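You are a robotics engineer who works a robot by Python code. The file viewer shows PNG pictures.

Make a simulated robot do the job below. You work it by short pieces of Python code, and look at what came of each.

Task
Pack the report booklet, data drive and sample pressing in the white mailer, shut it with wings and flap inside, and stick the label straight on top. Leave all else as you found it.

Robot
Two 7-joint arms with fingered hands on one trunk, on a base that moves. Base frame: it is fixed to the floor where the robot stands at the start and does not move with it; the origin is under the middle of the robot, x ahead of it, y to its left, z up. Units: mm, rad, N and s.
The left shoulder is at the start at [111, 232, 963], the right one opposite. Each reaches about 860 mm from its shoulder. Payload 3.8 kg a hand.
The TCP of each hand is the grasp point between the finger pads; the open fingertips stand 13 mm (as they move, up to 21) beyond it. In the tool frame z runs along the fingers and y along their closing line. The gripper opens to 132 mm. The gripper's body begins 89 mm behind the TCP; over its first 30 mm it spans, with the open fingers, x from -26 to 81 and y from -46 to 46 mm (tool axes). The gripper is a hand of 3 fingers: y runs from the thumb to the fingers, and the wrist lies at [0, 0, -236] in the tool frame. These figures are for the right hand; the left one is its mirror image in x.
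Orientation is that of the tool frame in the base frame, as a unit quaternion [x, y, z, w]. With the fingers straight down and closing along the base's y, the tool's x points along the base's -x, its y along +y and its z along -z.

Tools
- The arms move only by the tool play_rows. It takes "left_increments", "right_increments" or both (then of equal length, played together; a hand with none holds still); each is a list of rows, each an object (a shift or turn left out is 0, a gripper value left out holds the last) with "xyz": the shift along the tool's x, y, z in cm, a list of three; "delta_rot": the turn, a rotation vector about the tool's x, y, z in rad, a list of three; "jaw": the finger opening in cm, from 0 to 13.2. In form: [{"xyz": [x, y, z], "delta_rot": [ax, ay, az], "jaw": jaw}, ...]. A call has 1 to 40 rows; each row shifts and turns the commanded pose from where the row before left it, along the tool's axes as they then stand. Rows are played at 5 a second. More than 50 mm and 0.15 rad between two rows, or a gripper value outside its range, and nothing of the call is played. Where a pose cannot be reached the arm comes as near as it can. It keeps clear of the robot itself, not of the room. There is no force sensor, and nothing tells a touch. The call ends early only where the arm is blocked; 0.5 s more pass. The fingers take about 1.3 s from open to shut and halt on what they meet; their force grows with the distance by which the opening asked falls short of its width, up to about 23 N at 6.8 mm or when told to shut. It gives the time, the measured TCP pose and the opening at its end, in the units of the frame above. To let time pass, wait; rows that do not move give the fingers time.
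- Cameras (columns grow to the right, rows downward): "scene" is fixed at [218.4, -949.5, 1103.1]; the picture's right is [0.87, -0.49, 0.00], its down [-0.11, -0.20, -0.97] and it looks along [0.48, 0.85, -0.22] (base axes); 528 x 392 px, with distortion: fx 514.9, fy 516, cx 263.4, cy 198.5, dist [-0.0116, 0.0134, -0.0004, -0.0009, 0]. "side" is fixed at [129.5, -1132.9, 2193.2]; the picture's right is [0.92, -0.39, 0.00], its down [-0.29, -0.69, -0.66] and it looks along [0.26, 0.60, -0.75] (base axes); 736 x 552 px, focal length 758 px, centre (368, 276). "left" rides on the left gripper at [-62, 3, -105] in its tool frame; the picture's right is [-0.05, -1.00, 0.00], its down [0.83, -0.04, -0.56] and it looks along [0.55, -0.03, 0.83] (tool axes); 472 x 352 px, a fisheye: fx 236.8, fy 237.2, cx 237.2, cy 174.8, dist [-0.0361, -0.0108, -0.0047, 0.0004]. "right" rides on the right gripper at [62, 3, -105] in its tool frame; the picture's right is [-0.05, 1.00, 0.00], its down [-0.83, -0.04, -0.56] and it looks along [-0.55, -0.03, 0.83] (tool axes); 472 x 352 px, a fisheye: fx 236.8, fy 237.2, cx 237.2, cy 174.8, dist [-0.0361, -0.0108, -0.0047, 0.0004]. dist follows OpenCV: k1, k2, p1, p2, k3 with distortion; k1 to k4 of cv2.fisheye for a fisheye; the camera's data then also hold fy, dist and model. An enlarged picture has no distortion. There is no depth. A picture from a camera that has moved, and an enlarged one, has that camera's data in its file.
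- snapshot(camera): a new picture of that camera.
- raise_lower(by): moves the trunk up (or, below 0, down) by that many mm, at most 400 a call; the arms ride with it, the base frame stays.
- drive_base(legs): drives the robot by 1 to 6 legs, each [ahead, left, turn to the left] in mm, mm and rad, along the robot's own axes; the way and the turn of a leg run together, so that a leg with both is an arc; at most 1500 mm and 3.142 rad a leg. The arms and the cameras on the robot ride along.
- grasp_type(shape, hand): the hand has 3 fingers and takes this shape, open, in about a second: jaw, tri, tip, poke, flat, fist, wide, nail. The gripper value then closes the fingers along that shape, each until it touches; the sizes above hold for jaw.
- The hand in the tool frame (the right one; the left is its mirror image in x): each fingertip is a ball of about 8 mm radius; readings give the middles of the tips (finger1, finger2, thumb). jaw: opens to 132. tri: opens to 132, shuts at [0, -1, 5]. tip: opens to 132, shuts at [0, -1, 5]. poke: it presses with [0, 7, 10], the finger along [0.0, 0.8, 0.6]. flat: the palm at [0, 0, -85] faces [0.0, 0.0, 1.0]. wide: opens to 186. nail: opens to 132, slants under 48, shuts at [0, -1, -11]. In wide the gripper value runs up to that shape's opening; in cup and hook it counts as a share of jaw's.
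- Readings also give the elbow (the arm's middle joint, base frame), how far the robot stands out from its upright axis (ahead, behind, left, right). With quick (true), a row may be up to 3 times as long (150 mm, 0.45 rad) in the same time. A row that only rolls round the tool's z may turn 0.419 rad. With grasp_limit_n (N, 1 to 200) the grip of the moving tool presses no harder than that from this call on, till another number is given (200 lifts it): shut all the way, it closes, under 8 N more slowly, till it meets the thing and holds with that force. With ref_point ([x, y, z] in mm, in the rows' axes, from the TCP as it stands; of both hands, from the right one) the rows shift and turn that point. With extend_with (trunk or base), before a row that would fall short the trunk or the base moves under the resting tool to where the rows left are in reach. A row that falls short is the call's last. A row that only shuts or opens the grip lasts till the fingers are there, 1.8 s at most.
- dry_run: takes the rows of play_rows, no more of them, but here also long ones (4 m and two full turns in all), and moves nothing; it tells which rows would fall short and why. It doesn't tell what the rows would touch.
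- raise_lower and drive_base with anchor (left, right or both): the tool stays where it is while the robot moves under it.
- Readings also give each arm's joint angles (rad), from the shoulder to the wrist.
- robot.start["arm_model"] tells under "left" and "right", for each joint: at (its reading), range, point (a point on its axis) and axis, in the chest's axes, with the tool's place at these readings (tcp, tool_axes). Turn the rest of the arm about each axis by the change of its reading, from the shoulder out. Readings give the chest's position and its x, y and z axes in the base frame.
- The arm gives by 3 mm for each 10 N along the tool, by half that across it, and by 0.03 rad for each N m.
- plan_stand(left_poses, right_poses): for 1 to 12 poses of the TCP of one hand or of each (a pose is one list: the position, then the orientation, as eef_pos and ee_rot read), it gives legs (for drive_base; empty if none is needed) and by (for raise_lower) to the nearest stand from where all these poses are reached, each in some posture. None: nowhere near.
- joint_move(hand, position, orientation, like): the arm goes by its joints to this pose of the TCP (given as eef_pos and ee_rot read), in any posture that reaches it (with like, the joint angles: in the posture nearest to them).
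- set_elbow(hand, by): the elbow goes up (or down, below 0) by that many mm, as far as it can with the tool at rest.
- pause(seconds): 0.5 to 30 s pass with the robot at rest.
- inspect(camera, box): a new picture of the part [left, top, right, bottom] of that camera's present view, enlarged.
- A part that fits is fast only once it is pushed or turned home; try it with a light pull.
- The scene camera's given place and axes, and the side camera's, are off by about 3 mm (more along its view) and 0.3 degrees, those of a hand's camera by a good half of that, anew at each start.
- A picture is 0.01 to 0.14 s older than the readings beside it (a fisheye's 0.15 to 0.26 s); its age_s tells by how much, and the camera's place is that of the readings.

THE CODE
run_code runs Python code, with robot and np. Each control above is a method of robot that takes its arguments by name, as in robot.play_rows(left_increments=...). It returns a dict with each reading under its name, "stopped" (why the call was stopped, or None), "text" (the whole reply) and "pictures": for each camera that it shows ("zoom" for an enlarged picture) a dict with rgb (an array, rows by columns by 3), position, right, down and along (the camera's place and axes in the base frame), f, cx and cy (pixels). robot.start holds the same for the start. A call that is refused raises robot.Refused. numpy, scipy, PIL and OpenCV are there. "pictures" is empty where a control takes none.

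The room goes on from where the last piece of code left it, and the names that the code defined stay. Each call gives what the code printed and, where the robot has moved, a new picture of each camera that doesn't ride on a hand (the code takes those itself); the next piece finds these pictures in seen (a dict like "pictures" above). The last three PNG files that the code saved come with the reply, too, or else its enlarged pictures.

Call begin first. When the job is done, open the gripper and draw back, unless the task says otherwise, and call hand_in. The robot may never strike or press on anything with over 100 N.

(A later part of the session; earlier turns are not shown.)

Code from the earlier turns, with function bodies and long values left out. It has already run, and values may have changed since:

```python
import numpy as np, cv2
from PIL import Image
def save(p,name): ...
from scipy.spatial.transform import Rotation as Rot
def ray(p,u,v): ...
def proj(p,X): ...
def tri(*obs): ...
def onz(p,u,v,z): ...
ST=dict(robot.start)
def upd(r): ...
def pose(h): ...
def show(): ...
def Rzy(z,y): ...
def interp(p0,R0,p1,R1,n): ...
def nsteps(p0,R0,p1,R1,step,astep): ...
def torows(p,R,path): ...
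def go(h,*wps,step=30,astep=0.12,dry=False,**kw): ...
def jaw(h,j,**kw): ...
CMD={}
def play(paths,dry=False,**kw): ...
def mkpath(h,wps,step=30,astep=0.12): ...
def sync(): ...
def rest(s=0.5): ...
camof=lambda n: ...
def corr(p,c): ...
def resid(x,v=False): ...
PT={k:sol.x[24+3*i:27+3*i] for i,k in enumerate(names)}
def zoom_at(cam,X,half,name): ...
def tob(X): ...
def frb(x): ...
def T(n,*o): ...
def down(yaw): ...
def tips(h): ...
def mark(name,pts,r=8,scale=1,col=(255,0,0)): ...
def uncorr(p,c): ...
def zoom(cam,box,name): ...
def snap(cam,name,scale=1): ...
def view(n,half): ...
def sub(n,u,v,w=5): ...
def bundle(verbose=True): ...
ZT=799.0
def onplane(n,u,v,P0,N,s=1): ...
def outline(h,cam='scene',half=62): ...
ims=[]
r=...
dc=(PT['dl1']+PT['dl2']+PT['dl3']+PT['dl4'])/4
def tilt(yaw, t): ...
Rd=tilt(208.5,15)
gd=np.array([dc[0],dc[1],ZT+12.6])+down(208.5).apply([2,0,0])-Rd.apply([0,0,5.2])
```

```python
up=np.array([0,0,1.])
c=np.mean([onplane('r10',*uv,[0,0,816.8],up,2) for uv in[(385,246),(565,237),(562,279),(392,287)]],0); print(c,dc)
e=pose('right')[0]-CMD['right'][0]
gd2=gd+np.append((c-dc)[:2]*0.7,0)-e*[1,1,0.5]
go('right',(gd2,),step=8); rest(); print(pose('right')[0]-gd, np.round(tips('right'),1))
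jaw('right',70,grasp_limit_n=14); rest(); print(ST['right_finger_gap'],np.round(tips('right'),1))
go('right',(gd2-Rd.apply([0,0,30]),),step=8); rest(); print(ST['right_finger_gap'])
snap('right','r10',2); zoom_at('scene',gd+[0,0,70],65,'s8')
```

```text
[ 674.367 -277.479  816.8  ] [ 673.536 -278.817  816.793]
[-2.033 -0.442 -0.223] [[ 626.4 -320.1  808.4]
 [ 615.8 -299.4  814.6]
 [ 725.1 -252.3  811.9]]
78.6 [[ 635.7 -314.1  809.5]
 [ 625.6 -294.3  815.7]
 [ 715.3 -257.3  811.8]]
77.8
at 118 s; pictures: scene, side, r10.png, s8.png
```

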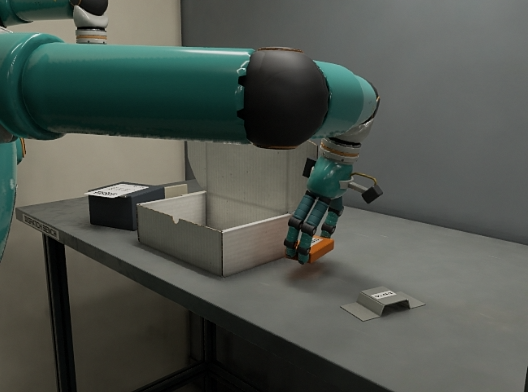

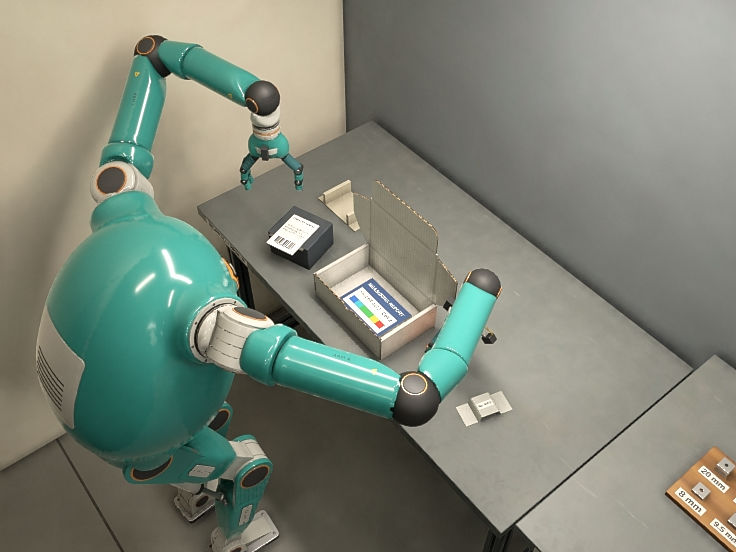

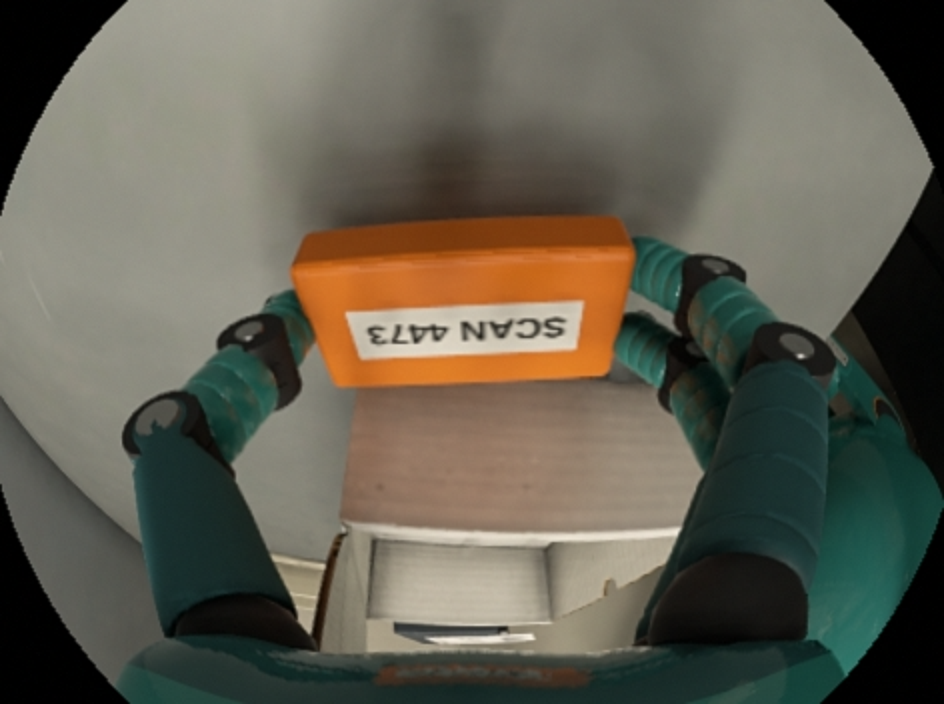

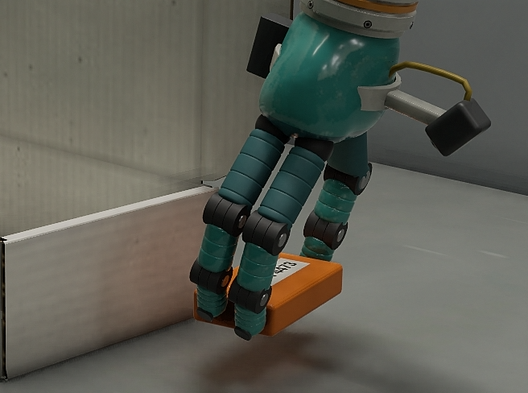

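```python
print(tob(gd2))
Rp=tilt(195.25,15)
go('right',(frb([60,-215,80]),Rp),(frb([55,-200,135]),),(frb([55,44,135]),),(frb([77,44,115]),),step=22); rest()
e=tob(pose('right')[0])-[77,44,115]; print(e)
go('right',(frb(np.array([77,44,45])-e),),step=12); rest(); print(tob(pose('right')[0]))
e=tob(pose('right')[0])-tob(CMD['right'][0])
go('right',(frb(np.array([77.5,44,28.3])-e),),step=6); rest(); print(tob(pose('right')[0]),ST['right_finger_gap']); show()
snap('right','r10',2); zoom_at('side',frb([80,0,60]),70,'d8')
```

```text
[ 125.856 -188.807   17.168]
[ 0.693 -0.753 -0.9  ]
ERR right [ 0.2 -1.3 -2.1] 0.007
[76.001 43.501 44.   ]
[76.807 44.94  30.5  ] 78.2
left [ 442.8  158.9 1017.6] y [-0.87  0.5  -0.  ] z [ 0. -0. -1.] gap 96.2 q [ 2.33  1.3  -1.46  2.13 -1.11  1.53  0.53] elb [273.1, 406.0, 1252.5]
right [564.9 -70.1 829.5] y [-0.96 -0.27  0.01] z [-0.08  0.25 -0.97] gap 78.2 q [ 1.45  1.05 -1.    1.99  1.49 -1.4  -1.92] elb [529.6, -424.5, 1040.7]
t 126.3 base [100.0, -90.0, 0.264] trunk [-400.0, 82.0]
at 126 s; pictures: scene, side, r10.png, d8.png
```

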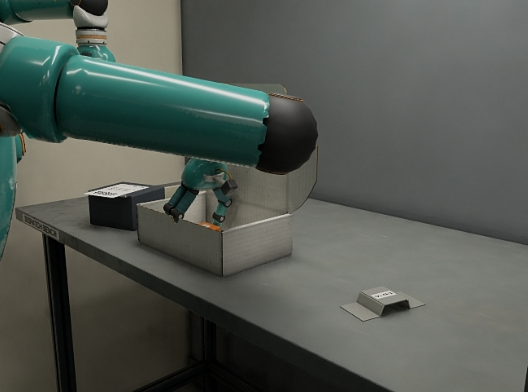

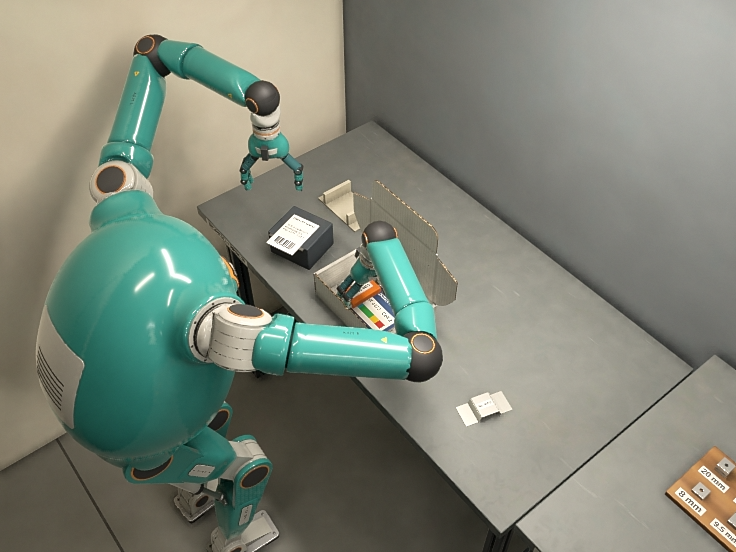

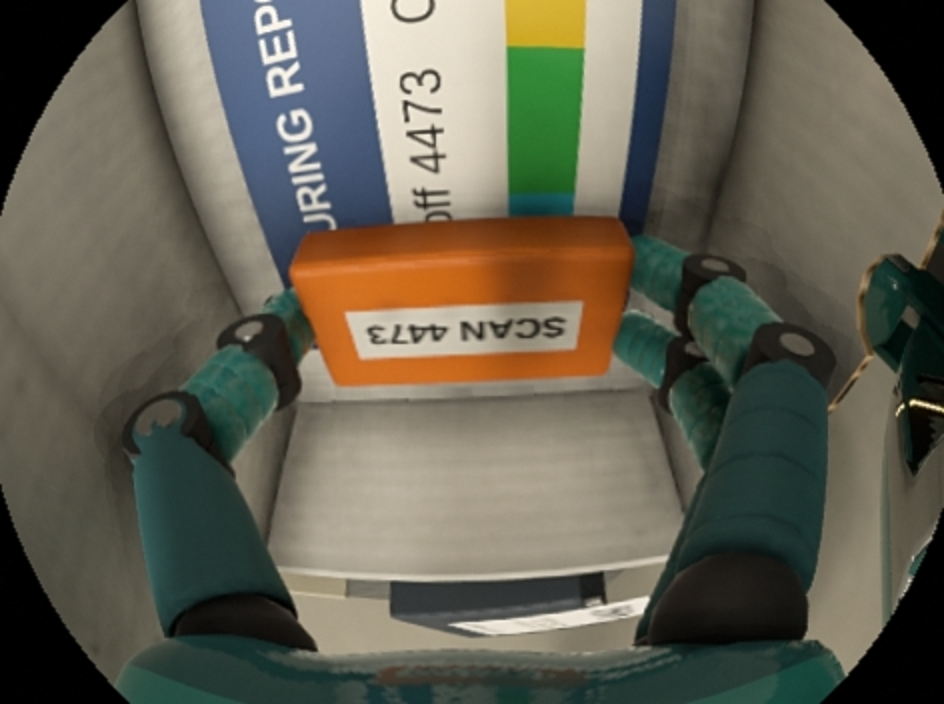

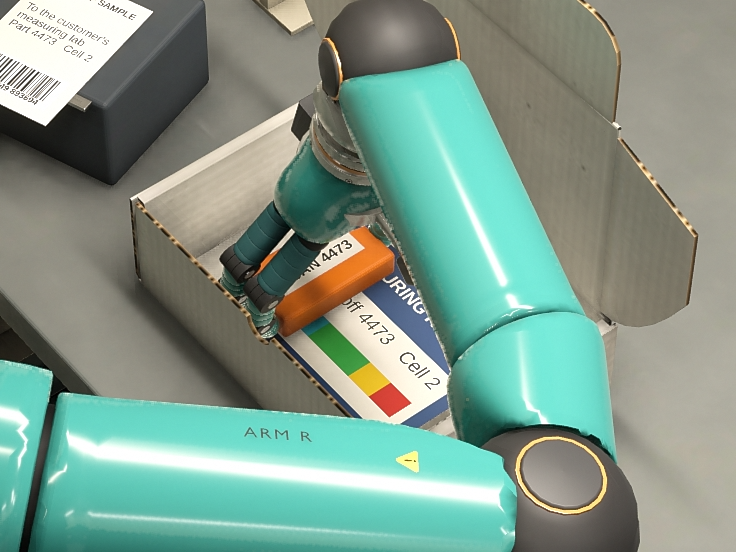

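```python
go('right',(CMD['right'][0]-[0,0,1.8],)); rest(); print(tob(pose('right')[0]))
jaw('right',90); rest()
go('right',(CMD['right'][0]+[0,0,25],),step=8)
go('right',(frb([77,44,120]),),step=18); rest(); snap('right','r11',2)
pc=(PT['p1']+PT['p2']+PT['p3']+PT['p4'])/4; print(pc)
for n,*o in [('t1',('s3',280,216),('d3',372,360),('r1',329,216),('r5',306,206)),('t2',('s3',354,259),('d3',423,447),('r1',153,222),('r5',143,210)),('t3',('s3',427,240),('d3',502,418)),('t4',('s3',351,200),('d3',451,332))]: T(n,*o)
go('right',(frb([50,20,150]),),(frb([40,-260,160]),down(150)),([pc[0],pc[1],900],down(89),66),([pc[0],pc[1],855],)); rest(); show()
snap('right','r10',2); zoom_at('side',frb([80,0,60]),70,'d8')
```

```text
ERR right [-0.8 -0.6  2.1] 0.009
[77.097 44.861 30.4  ]
ERR right [-1.9 -0.4 -1.4] 0.006
[ 688.081 -450.495  799.073]
t1 [ 668.  -425.4  814.4] box [  82.8 -325.    15.4] res [0.2 0.  0.7 0.6]
t2 [ 667.2 -475.3  814.1] box [  68.9 -372.9   15.1] res [0.5 0.5 0.7 0.7]
t3 [ 708.2 -475.7  813.8] box [ 108.4 -384.1   14.8] res [0.2 0.2]
t4 [ 709.  -426.3  814.2] box [ 122.2 -336.7   15.2] res [0.1 0.1]
ERR right [-1.9 -1.1 -3.6] 0.005
left [ 442.9  158.9 1017.7] y [-0.87  0.5  -0.  ] z [ 0. -0. -1.] gap 96.2 q [ 2.34  1.3  -1.46  2.13 -1.1   1.54  0.53] elb [273.4, 404.8, 1248.3]
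right [ 686.1 -451.6  851.6] y [0.02 1.   0.  ] z [ 0. -0. -1.] gap 65.8 q [ 1.24  1.72 -0.97  1.61  1.73 -1.38 -1.05] elb [416.4, -567.7, 1142.9]
t 137.3 base [100.0, -90.0, 0.264] trunk [-400.0, 82.0]
at 137 s; pictures: scene, side, r11.png, r10.png, d8.png
```

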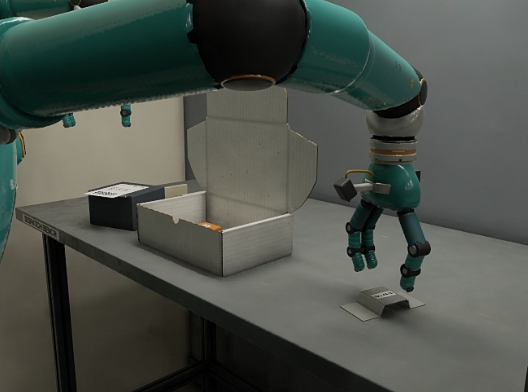

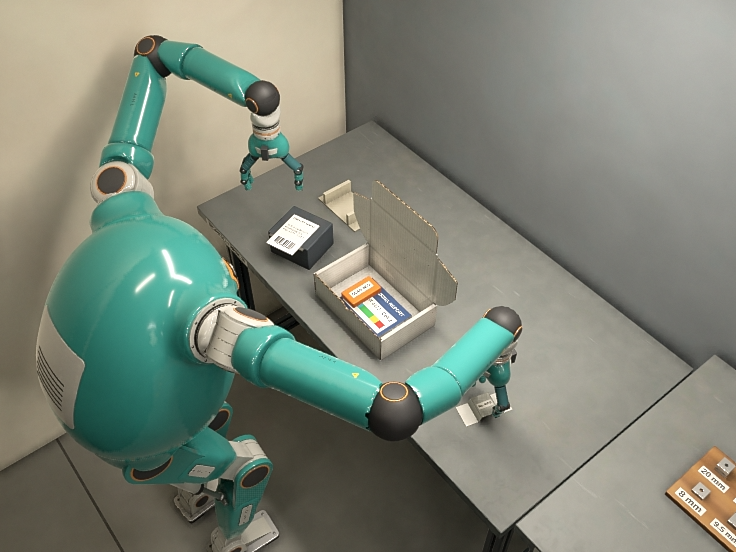

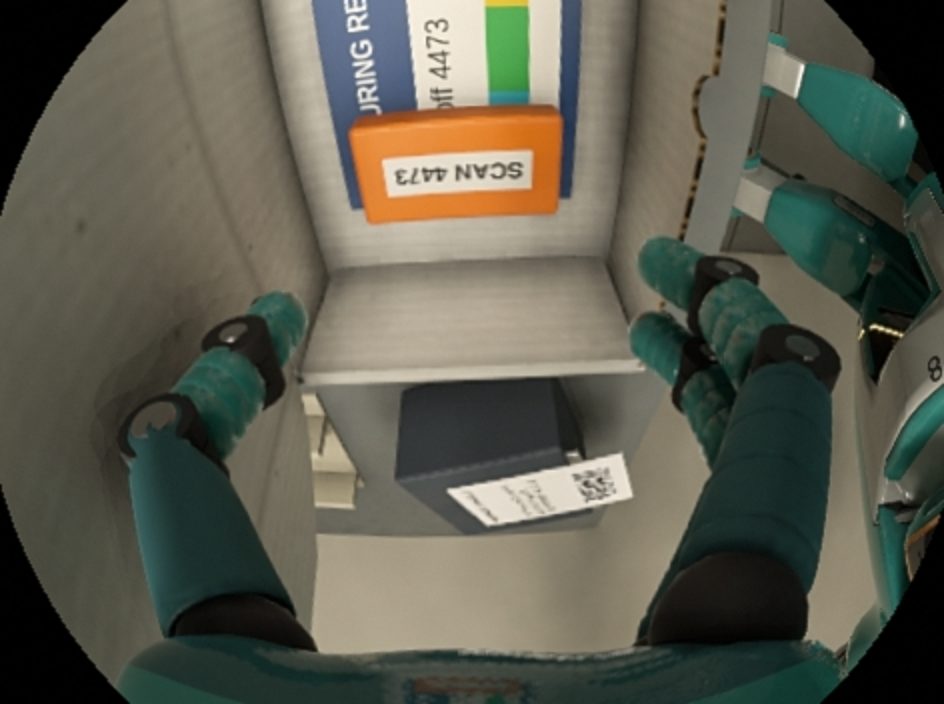

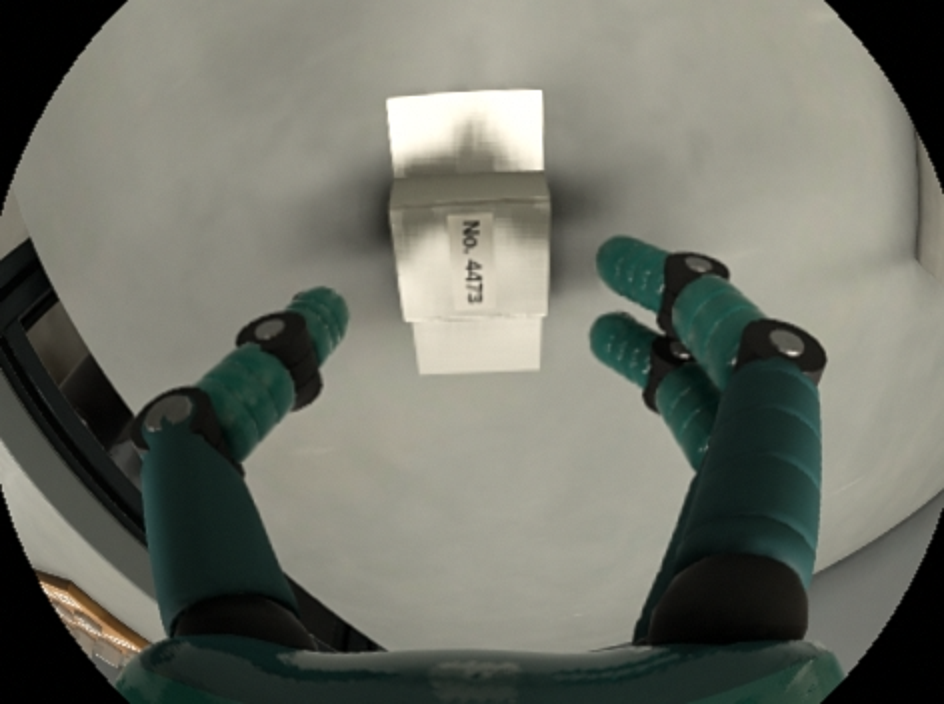

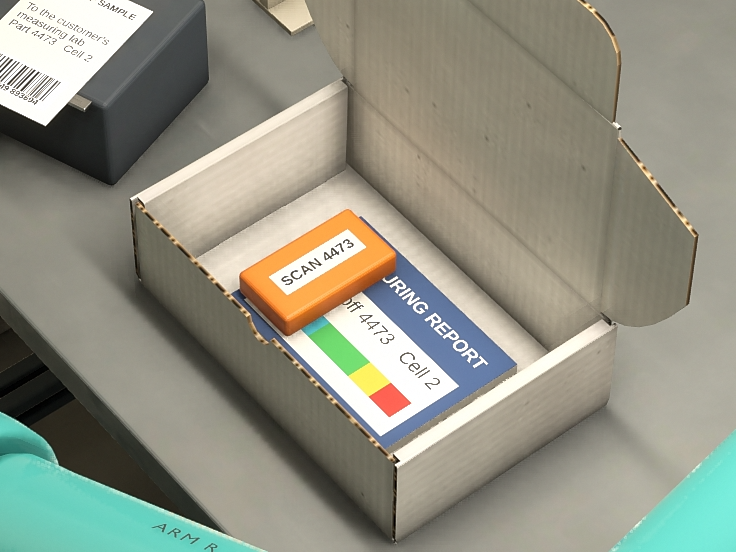

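```python
def goc(h,p,R=None,j=None,step=8,tol=1.0,it=1):
    p=np.array(p,float)
    e=pose(h)[0]-CMD[h][0]; e=e if np.linalg.norm(e)<6 else e*0
    go(h,(p-e,R,j),step=step); rest()
    for i in range(it):
        e=pose(h)[0]-p
        if np.linalg.norm(e)<tol: break
        go(h,(CMD[h][0]-e,)); rest()
    return pose(h)[0]-p
c=np.mean([onplane('r10',*uv,[0,0,800],up,2) for uv in[(387,98),(542,90),(540,370),(420,374)]],0); print(c,pc)
gp=np.array([(c[0]+pc[0])/2,(c[1]+pc[1])/2,813.5+4.6-0.5])
print(goc('right',gp), np.round(tips('right'),1))
jaw('right',35,grasp_limit_n=12); rest(); print(ST['right_finger_gap'],np.round(tips('right'),1))
go('right',(CMD['right'][0]+[0,0,30],),step=8); rest(); print(ST['right_finger_gap'])
snap('right','r10',2); zoom_at('scene',gp+[0,0,40],50,'s8')
```

```text
[ 687.959 -452.267  800.   ] [ 688.081 -450.495  799.073]
ERR right [-0.9 -0.9 -2.1] 0.005
[-0.72  -0.419 -0.9  ] [[ 675.7 -410.8  811.2]
 [ 700.5 -411.3  811.3]
 [ 687.  -493.   812.6]]
27.9 [[ 675.7 -430.3  811.1]
 [ 699.6 -430.9  811.5]
 [ 687.5 -472.6  813.6]]
35.5
at 144 s; pictures: scene, side, r10.png, s8.png
```

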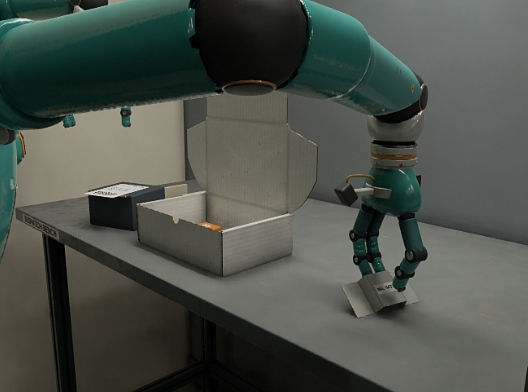

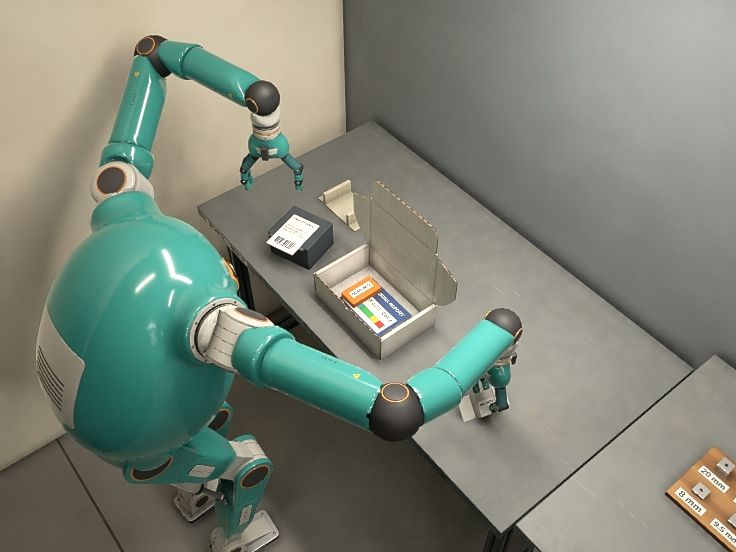

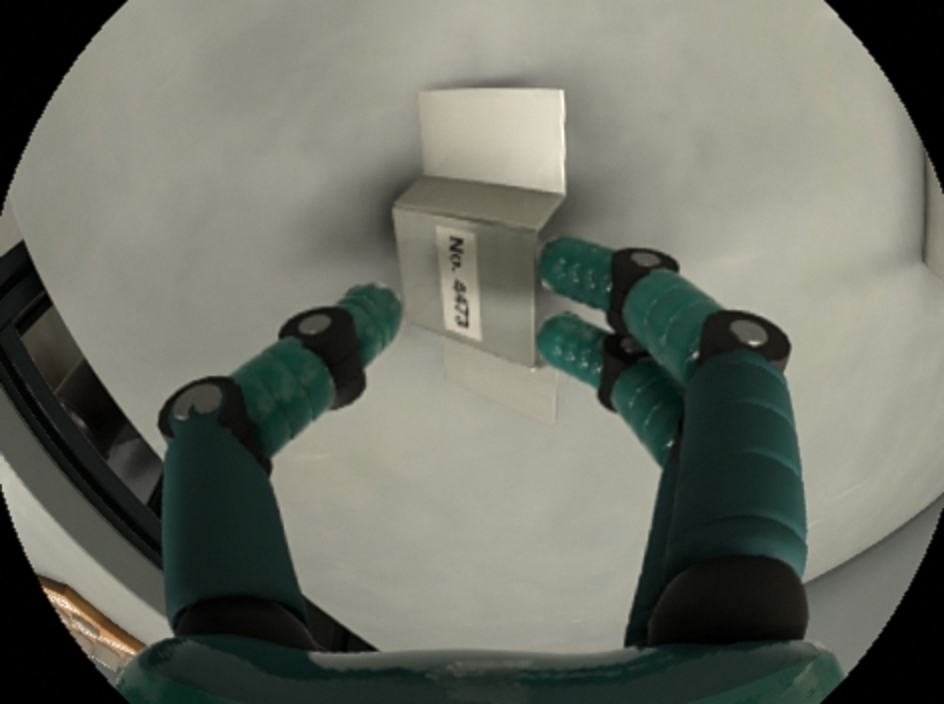

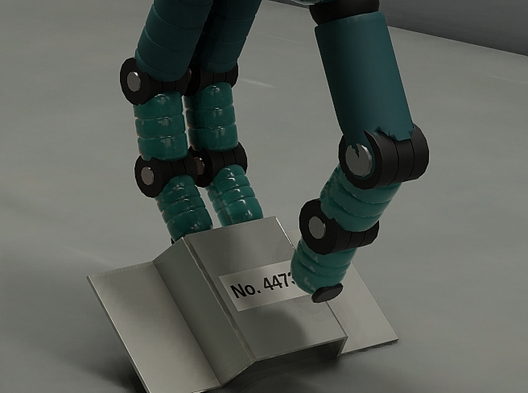

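```python
p0=CMD['right'][0]; R0=CMD['right'][1]
path=[(p0+[0,0,-3*k],R0,35+2.2*k) for k in range(1,11)]
play({'right':path}); rest(); print(ST['right_finger_gap'],np.round(tips('right'),1))
jaw('right',72); rest()
snap('right','r10',2); zoom_at('scene',gp+[0,0,30],45,'s8')
```

```text
57.5 [[ 675.6 -415.1  812.9]
 [ 700.2 -414.8  812.6]
 [ 687.3 -489.2  814.2]]
at 148 s; pictures: scene, side, r10.png, s8.png
```

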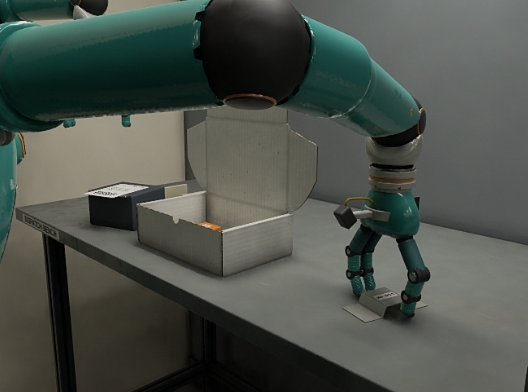

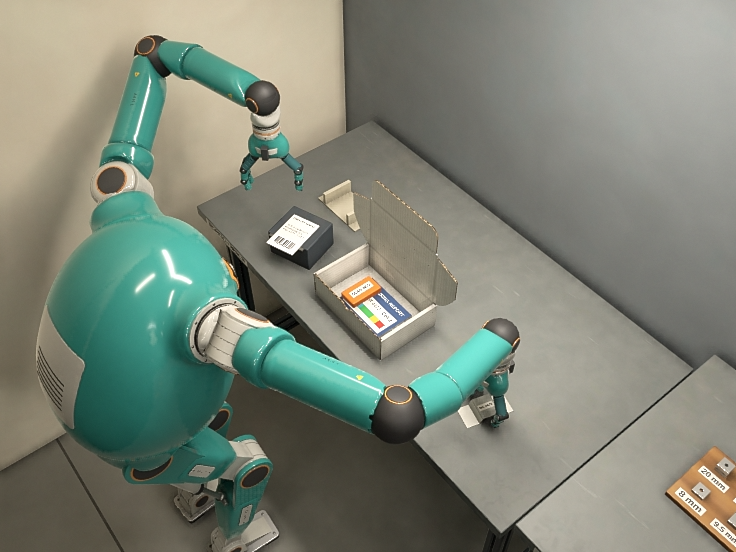

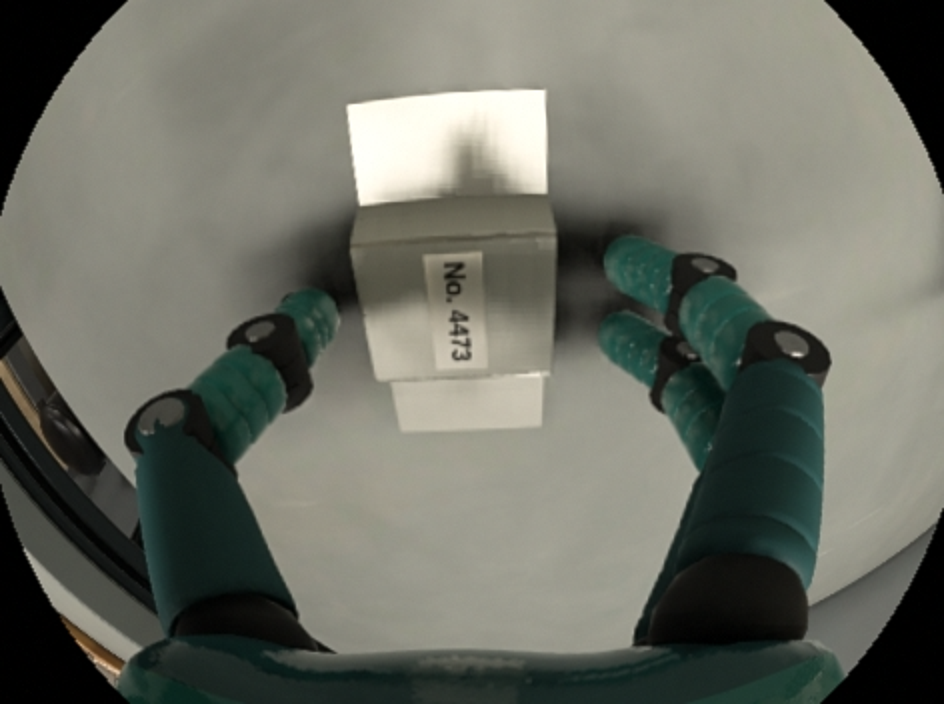

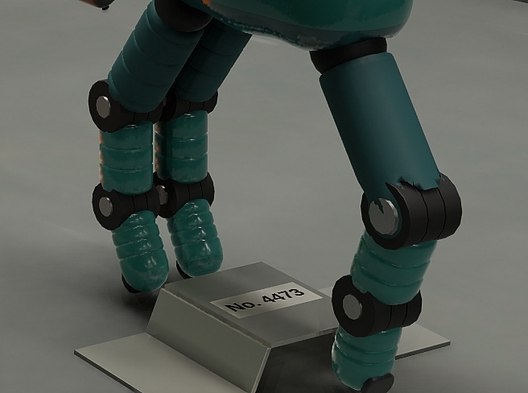

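```python
P4=[onplane('r10',*uv,[0,0,800],up,2) for uv in[(347,104),(545,89),(541,427),(399,432)]]; c=np.mean(P4,0); d=P4[2]+P4[3]-P4[0]-P4[1]; py=np.degrees(np.arctan2(d[1],d[0])); print(c,py)
Rg=down(90+py)*Rot.from_euler('x',-1.2,degrees=True)
print(Rg.apply([0,-35,0]))
gp=np.array([c[0],c[1]+0.5,813.8])
print(goc('right',gp,Rg,62), np.round(tips('right'),1))
jaw('right',40,grasp_limit_n=6); rest(); print(ST['right_finger_gap'],np.round(tips('right'),1))
snap('right','r10',2); zoom_at('scene',gp+[0,0,30],45,'s8')
```

```text
[ 688.39  -454.974  800.   ] -1.0745714655010814
[ -0.656 -34.986  -0.733]
[0.21  0.274 0.2  ] [[ 677.3 -416.1  809.5]
 [ 700.8 -416.3  809.5]
 [ 688.2 -494.2  808.9]]
35.0 [[ 677.2 -430.9  811.4]
 [ 700.2 -430.8  810.3]
 [ 688.4 -480.4  811.2]]
at 151 s; pictures: scene, side, r10.png, s8.png
```

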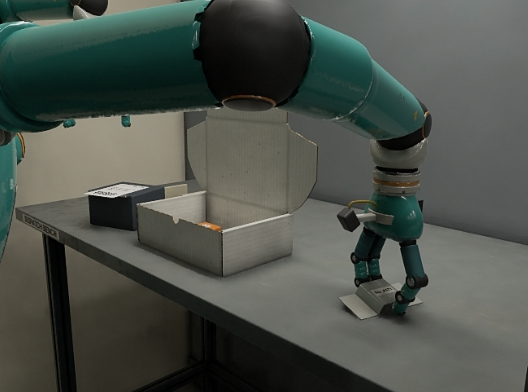

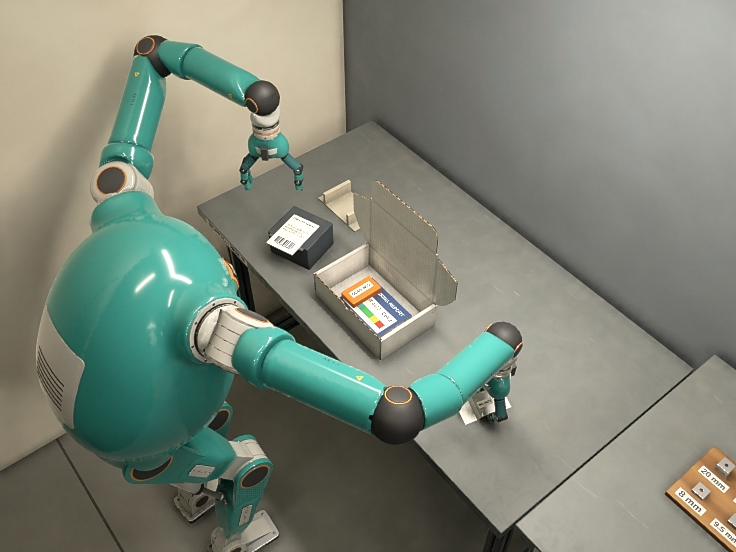

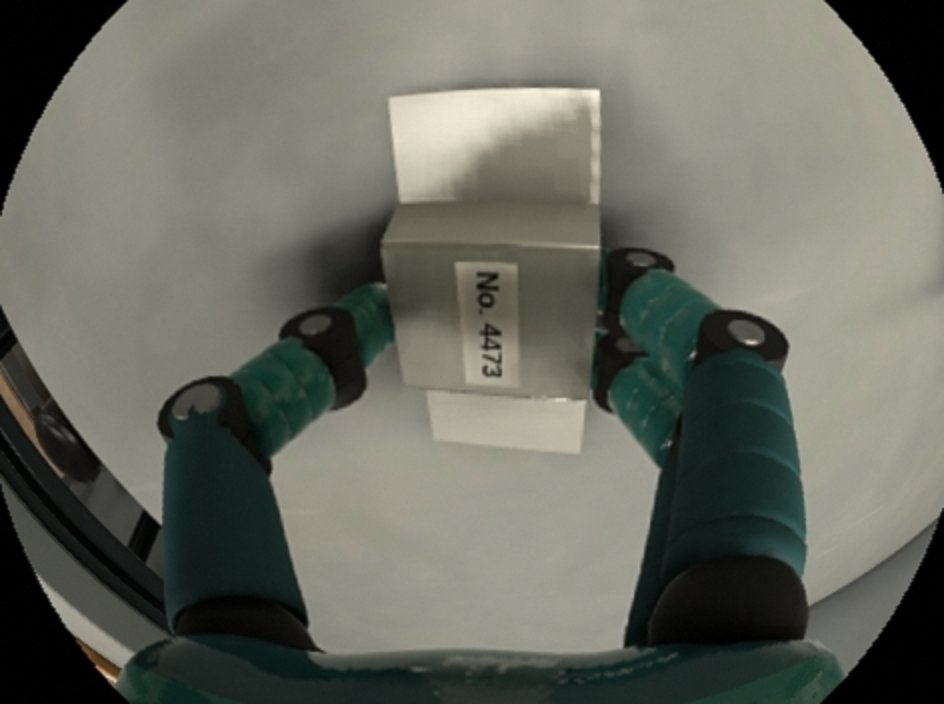

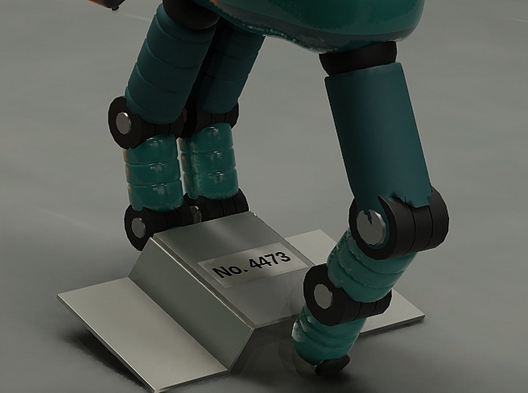

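```python
go('right',(CMD['right'][0]+[0,0,14],),step=4); rest(1.0); print(ST['right_finger_gap'],ST['right_fingertips'])
snap('right','r10',2); zoom_at('scene',gp+[0,0,30],45,'s8')
```

```text
ERR right [-0.8 -1.4 -1.8] 0.003
38.7 [[11.9, 28.8, 6.0], [-12.8, 28.0, 6.1], [0.0, -27.9, 3.5]]
at 153 s; pictures: scene, side, r10.png, s8.png
```

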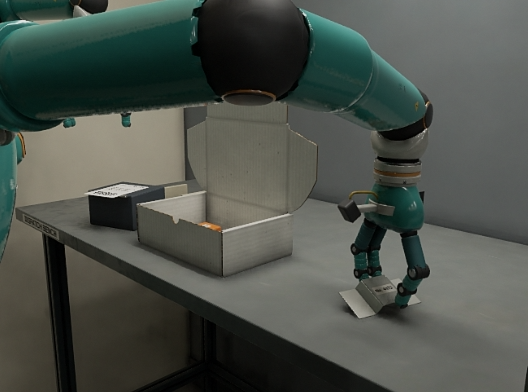

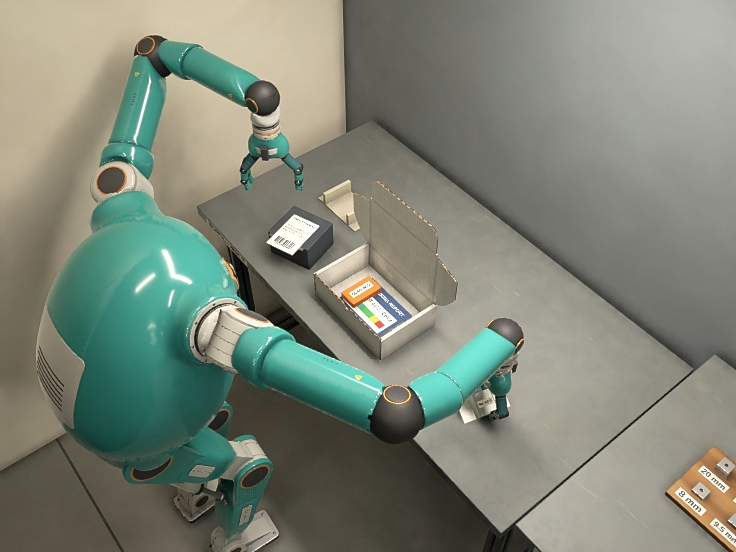

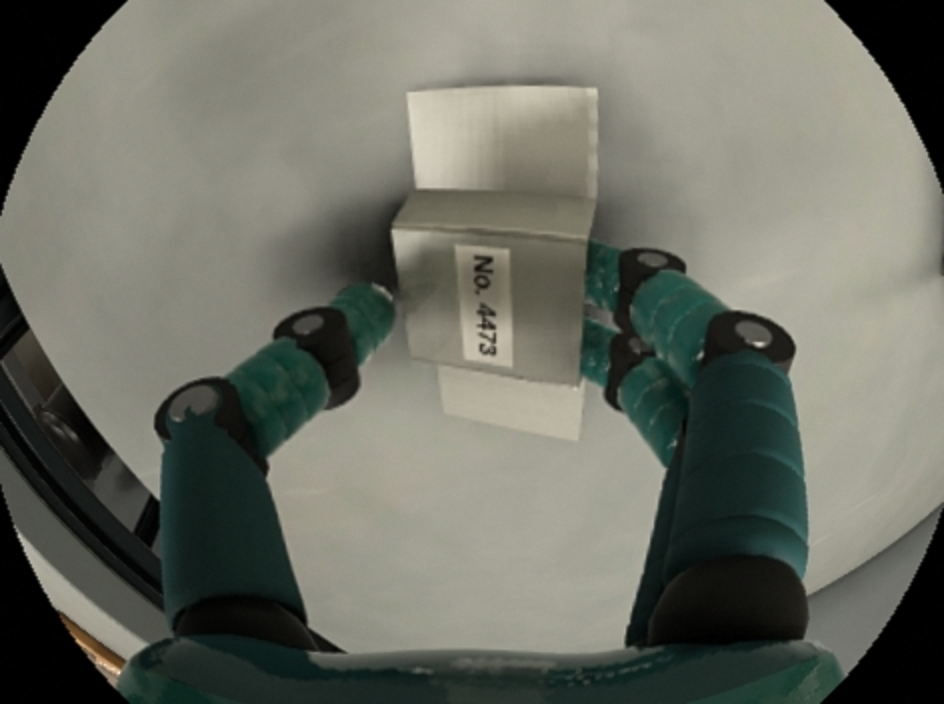

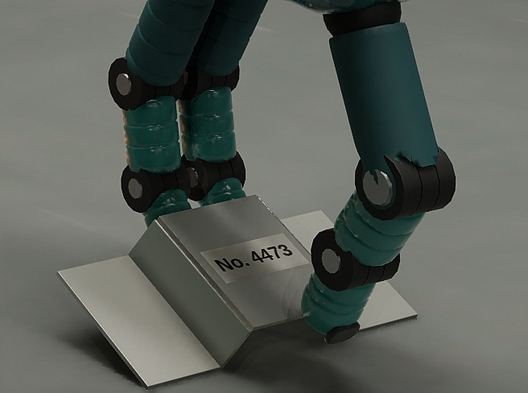

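```python
p0=CMD['right'][0]; R0=CMD['right'][1]
path=[(p0+[0,0,-1.2*k],R0,40+3*k) for k in range(1,11)]
play({'right':path}); rest()
go('right',(CMD['right'][0]+[0,0,45],),step=10)
go('right',(None,down(179),62)); rest(); show()
snap('right','r10',2); zoom_at('scene',gp+[0,0,30],45,'s8')
```

```text
ERR right [-0.   0.8 -2. ] 0.005
ERR right [ 0.4 -0.5 -2.2] 0.005
left [ 442.9  158.9 1017.7] y [-0.87  0.5  -0.  ] z [ 0. -0. -1.] gap 96.2 q [ 2.32  1.3  -1.47  2.13 -1.11  1.53  0.53] elb [273.7, 405.3, 1254.3]
right [ 688.  -454.   860.6] y [-1.    0.02  0.  ] z [-0.   -0.01 -1.  ] gap 61.7 q [ 1.18  1.69 -0.88  1.58  1.7  -1.42 -2.63] elb [417.4, -565.8, 1138.7]
t 161.5 base [100.0, -90.0, 0.264] trunk [-400.0, 82.0]
at 162 s; pictures: scene, side, r10.png, s8.png
```

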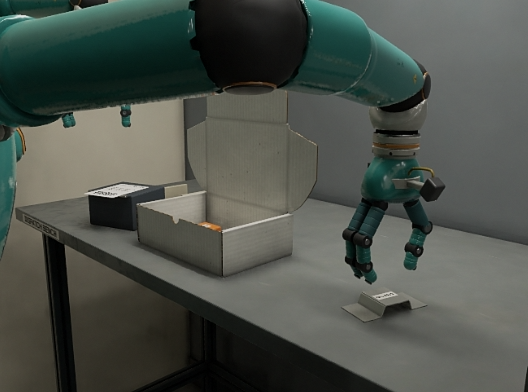

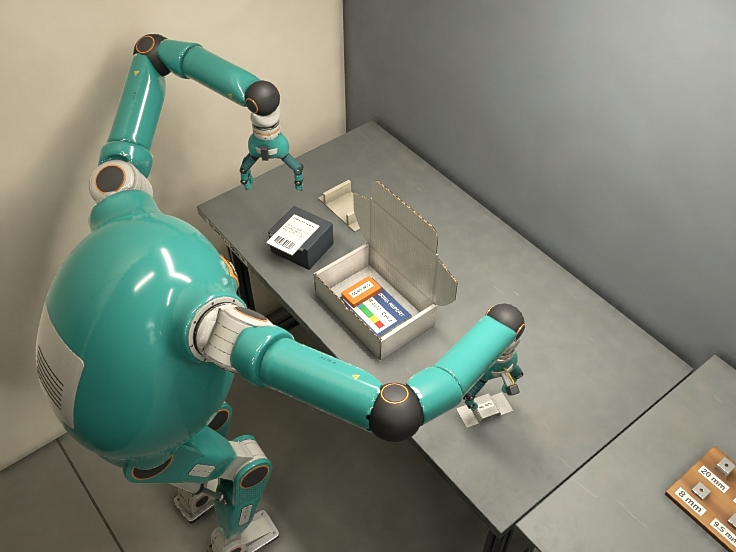

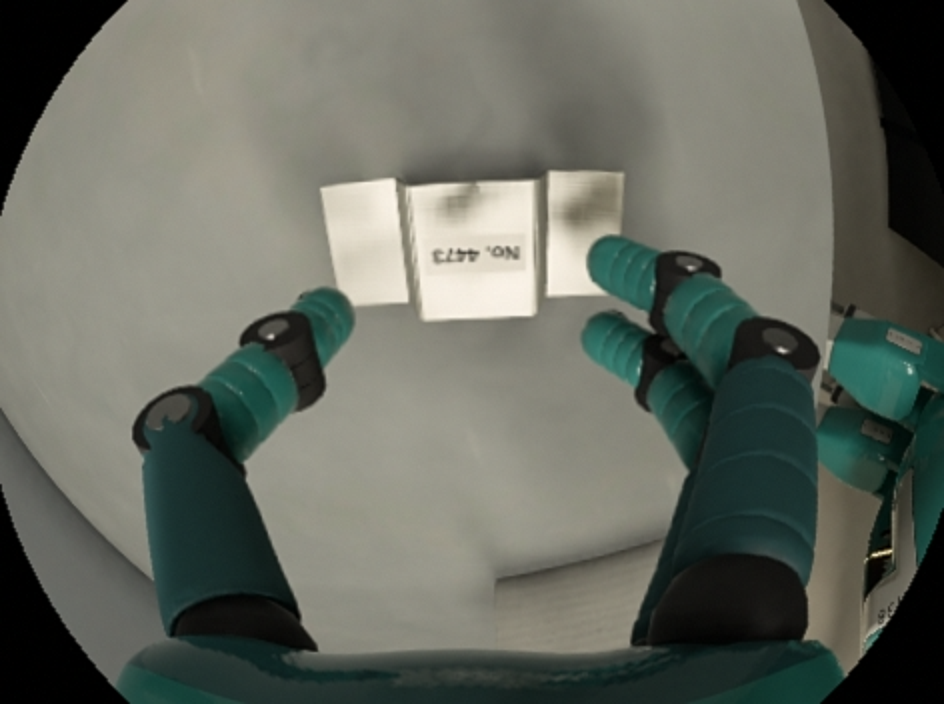

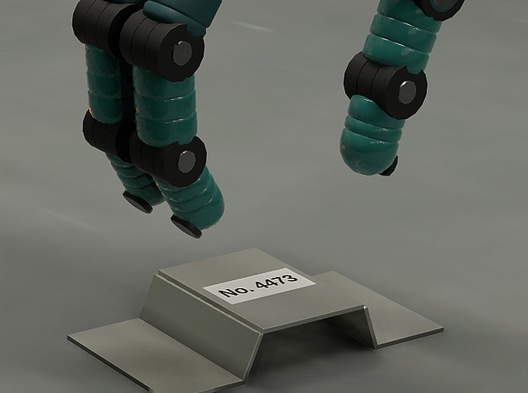

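```python
P4=[onplane('r10',*uv,[0,0,814.3],up,2) for uv in[(410,186),(534,180),(534,316),(424,320)]]; c=np.mean(P4,0); d=P4[0]+P4[3]-P4[1]-P4[2]; py=np.degrees(np.arctan2(d[1],d[0])); print(c,py,np.round(P4,1))
Rg=down(179)*Rot.from_euler('x',-1.0,degrees=True)
gp=np.array([c[0],c[1],815.6])
print(goc('right',gp,Rg,60), np.round(tips('right'),1))
jaw('right',25,grasp_limit_n=10); rest(); print(ST['right_finger_gap'],np.round(tips('right'),1))
go('right',(CMD['right'][0]+[0,0,16],),step=4); rest(1.0); print(ST['right_finger_gap'],ST['right_fingertips'])
snap('right','r10',2); zoom_at('scene',gp+[0,0,30],45,'s8')
```

```text
[ 686.977 -453.331  814.3  ] -1.418614642065858 [[ 706.4 -478.9  814.3]
 [ 666.5 -478.1  814.3]
 [ 667.4 -427.6  814.3]
 [ 707.6 -428.8  814.3]]
ERR right [ 2.   0.7 -1.1] 0.003
ERR right [ 2.4  1.7 -0. ] 0.005
[0.423 0.831 1.2  ] [[ 648.7 -463.4  811.8]
 [ 649.1 -440.4  812.6]
 [ 726.7 -453.6  812.4]]
43.4 [[ 657.6 -464.3  812.8]
 [ 658.3 -440.   811.6]
 [ 718.3 -452.9  812.1]]
ERR right [-1.2  0.5 -2.8] 0.002
27.0 [[12.1, 20.0, 4.8], [-11.3, 19.8, 4.4], [0.1, -22.6, 3.6]]
at 169 s; pictures: scene, side, r10.png, s8.png
```

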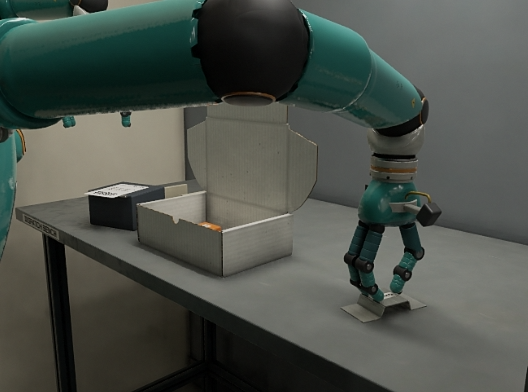

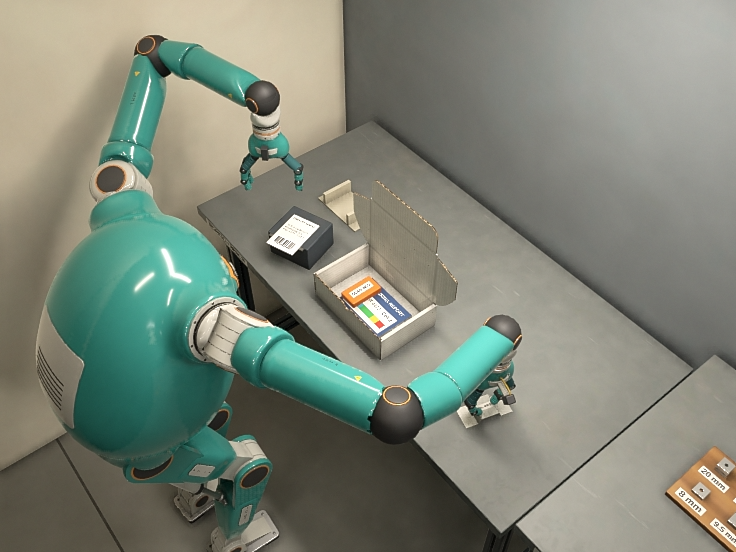

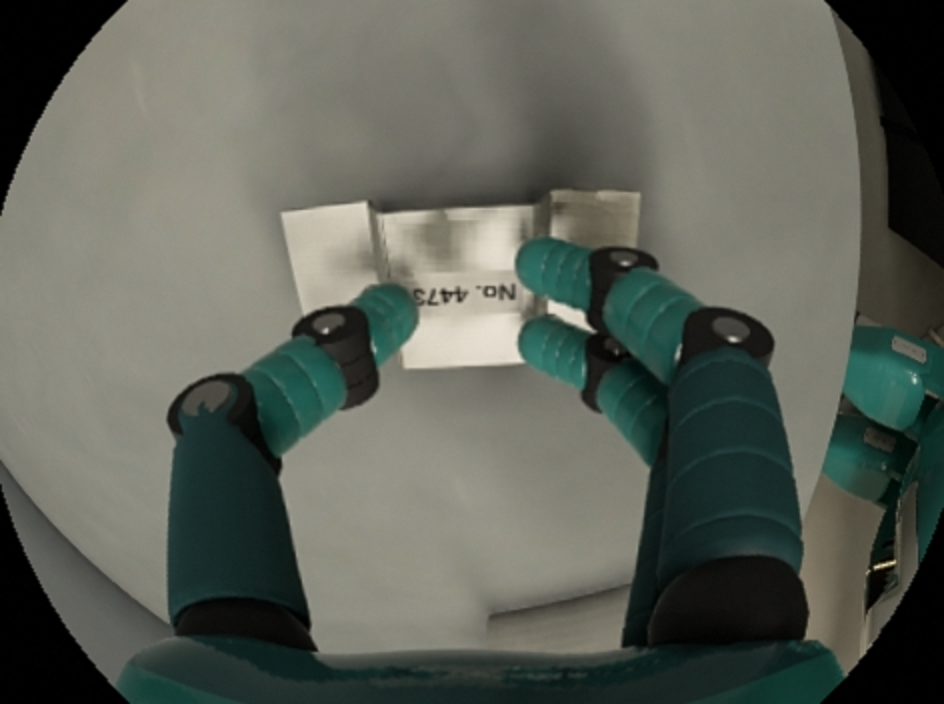

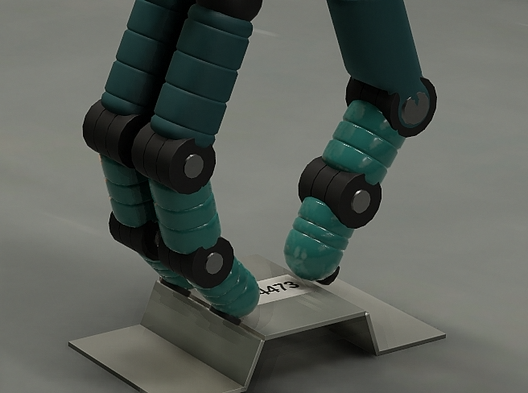

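```python
go('right',(CMD['right'][0]+[0,0,30],None,62),step=10)
go('right',(None,down(89))); rest()
snap('right','r10',2)
```

```text
ERR right [-2.1  0.4 -2.2] 0.002
ERR right [-1.6  0.6 -2.4] 0.005
at 173 s; pictures: scene, side, r10.png
```

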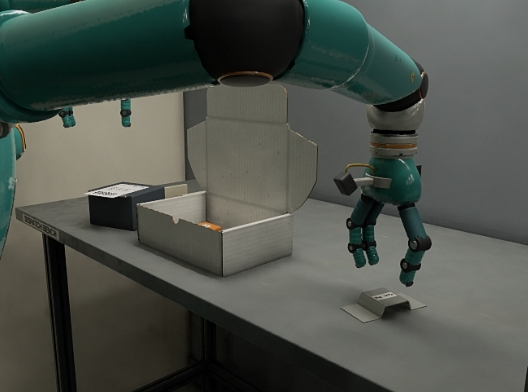

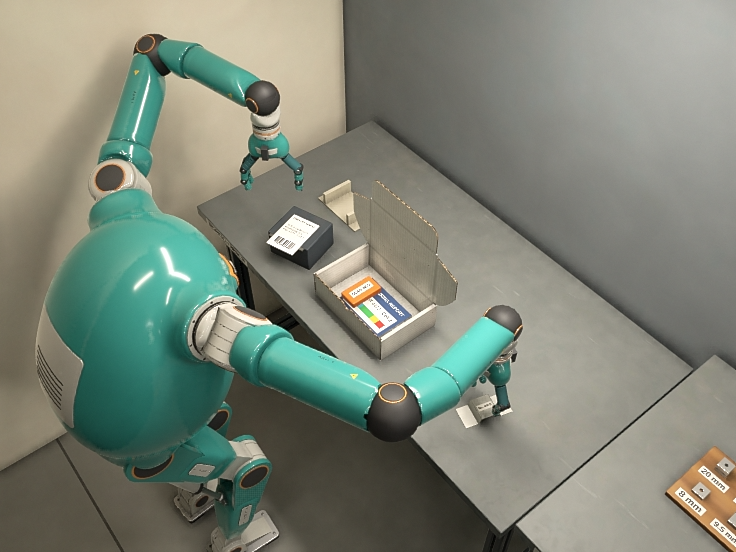

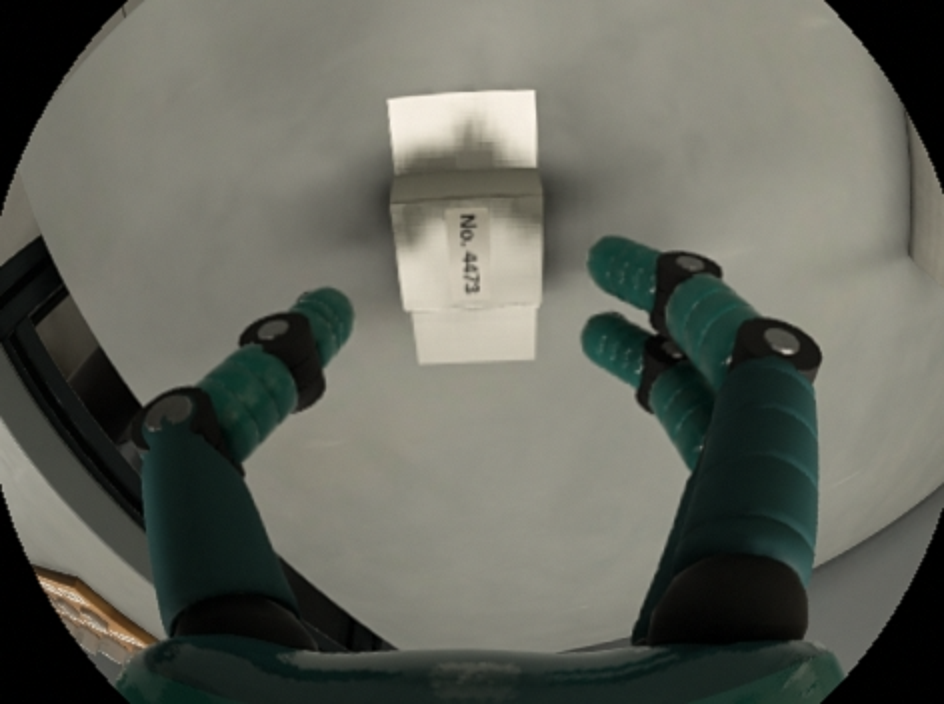

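```python
P4=[onplane('r10',*uv,[0,0,800],up,2) for uv in[(388,99),(535,90),(534,359),(418,363)]]; c=np.mean(P4,0); d=P4[2]+P4[3]-P4[0]-P4[1]; py=np.degrees(np.arctan2(d[1],d[0])); print(c,py)
Rg=down(90+py)*Rot.from_euler('x',-2.5,degrees=True)
gp=np.array([c[0],c[1]+0.5,813.5])
print(goc('right',gp,Rg,60), np.round(tips('right'),1))
jaw('right',26,grasp_limit_n=7); rest(); print(ST['right_finger_gap'],np.round(tips('right'),1))
snap('right','r10',2); zoom_at('scene',gp+[0,0,30],45,'s8')
```

```text
[ 684.422 -454.557  800.   ] -1.4140154606556397
[ 1.178 -0.243  1.5  ] [[ 674.4 -415.8  811.4]
 [ 698.7 -416.8  811.2]
 [ 684.8 -493.3  809.5]]
28.8 [[ 673.8 -436.7  811. ]
 [ 697.2 -437.8  809.7]
 [ 685.7 -476.9  811.1]]
at 178 s; pictures: scene, side, r10.png, s8.png
```

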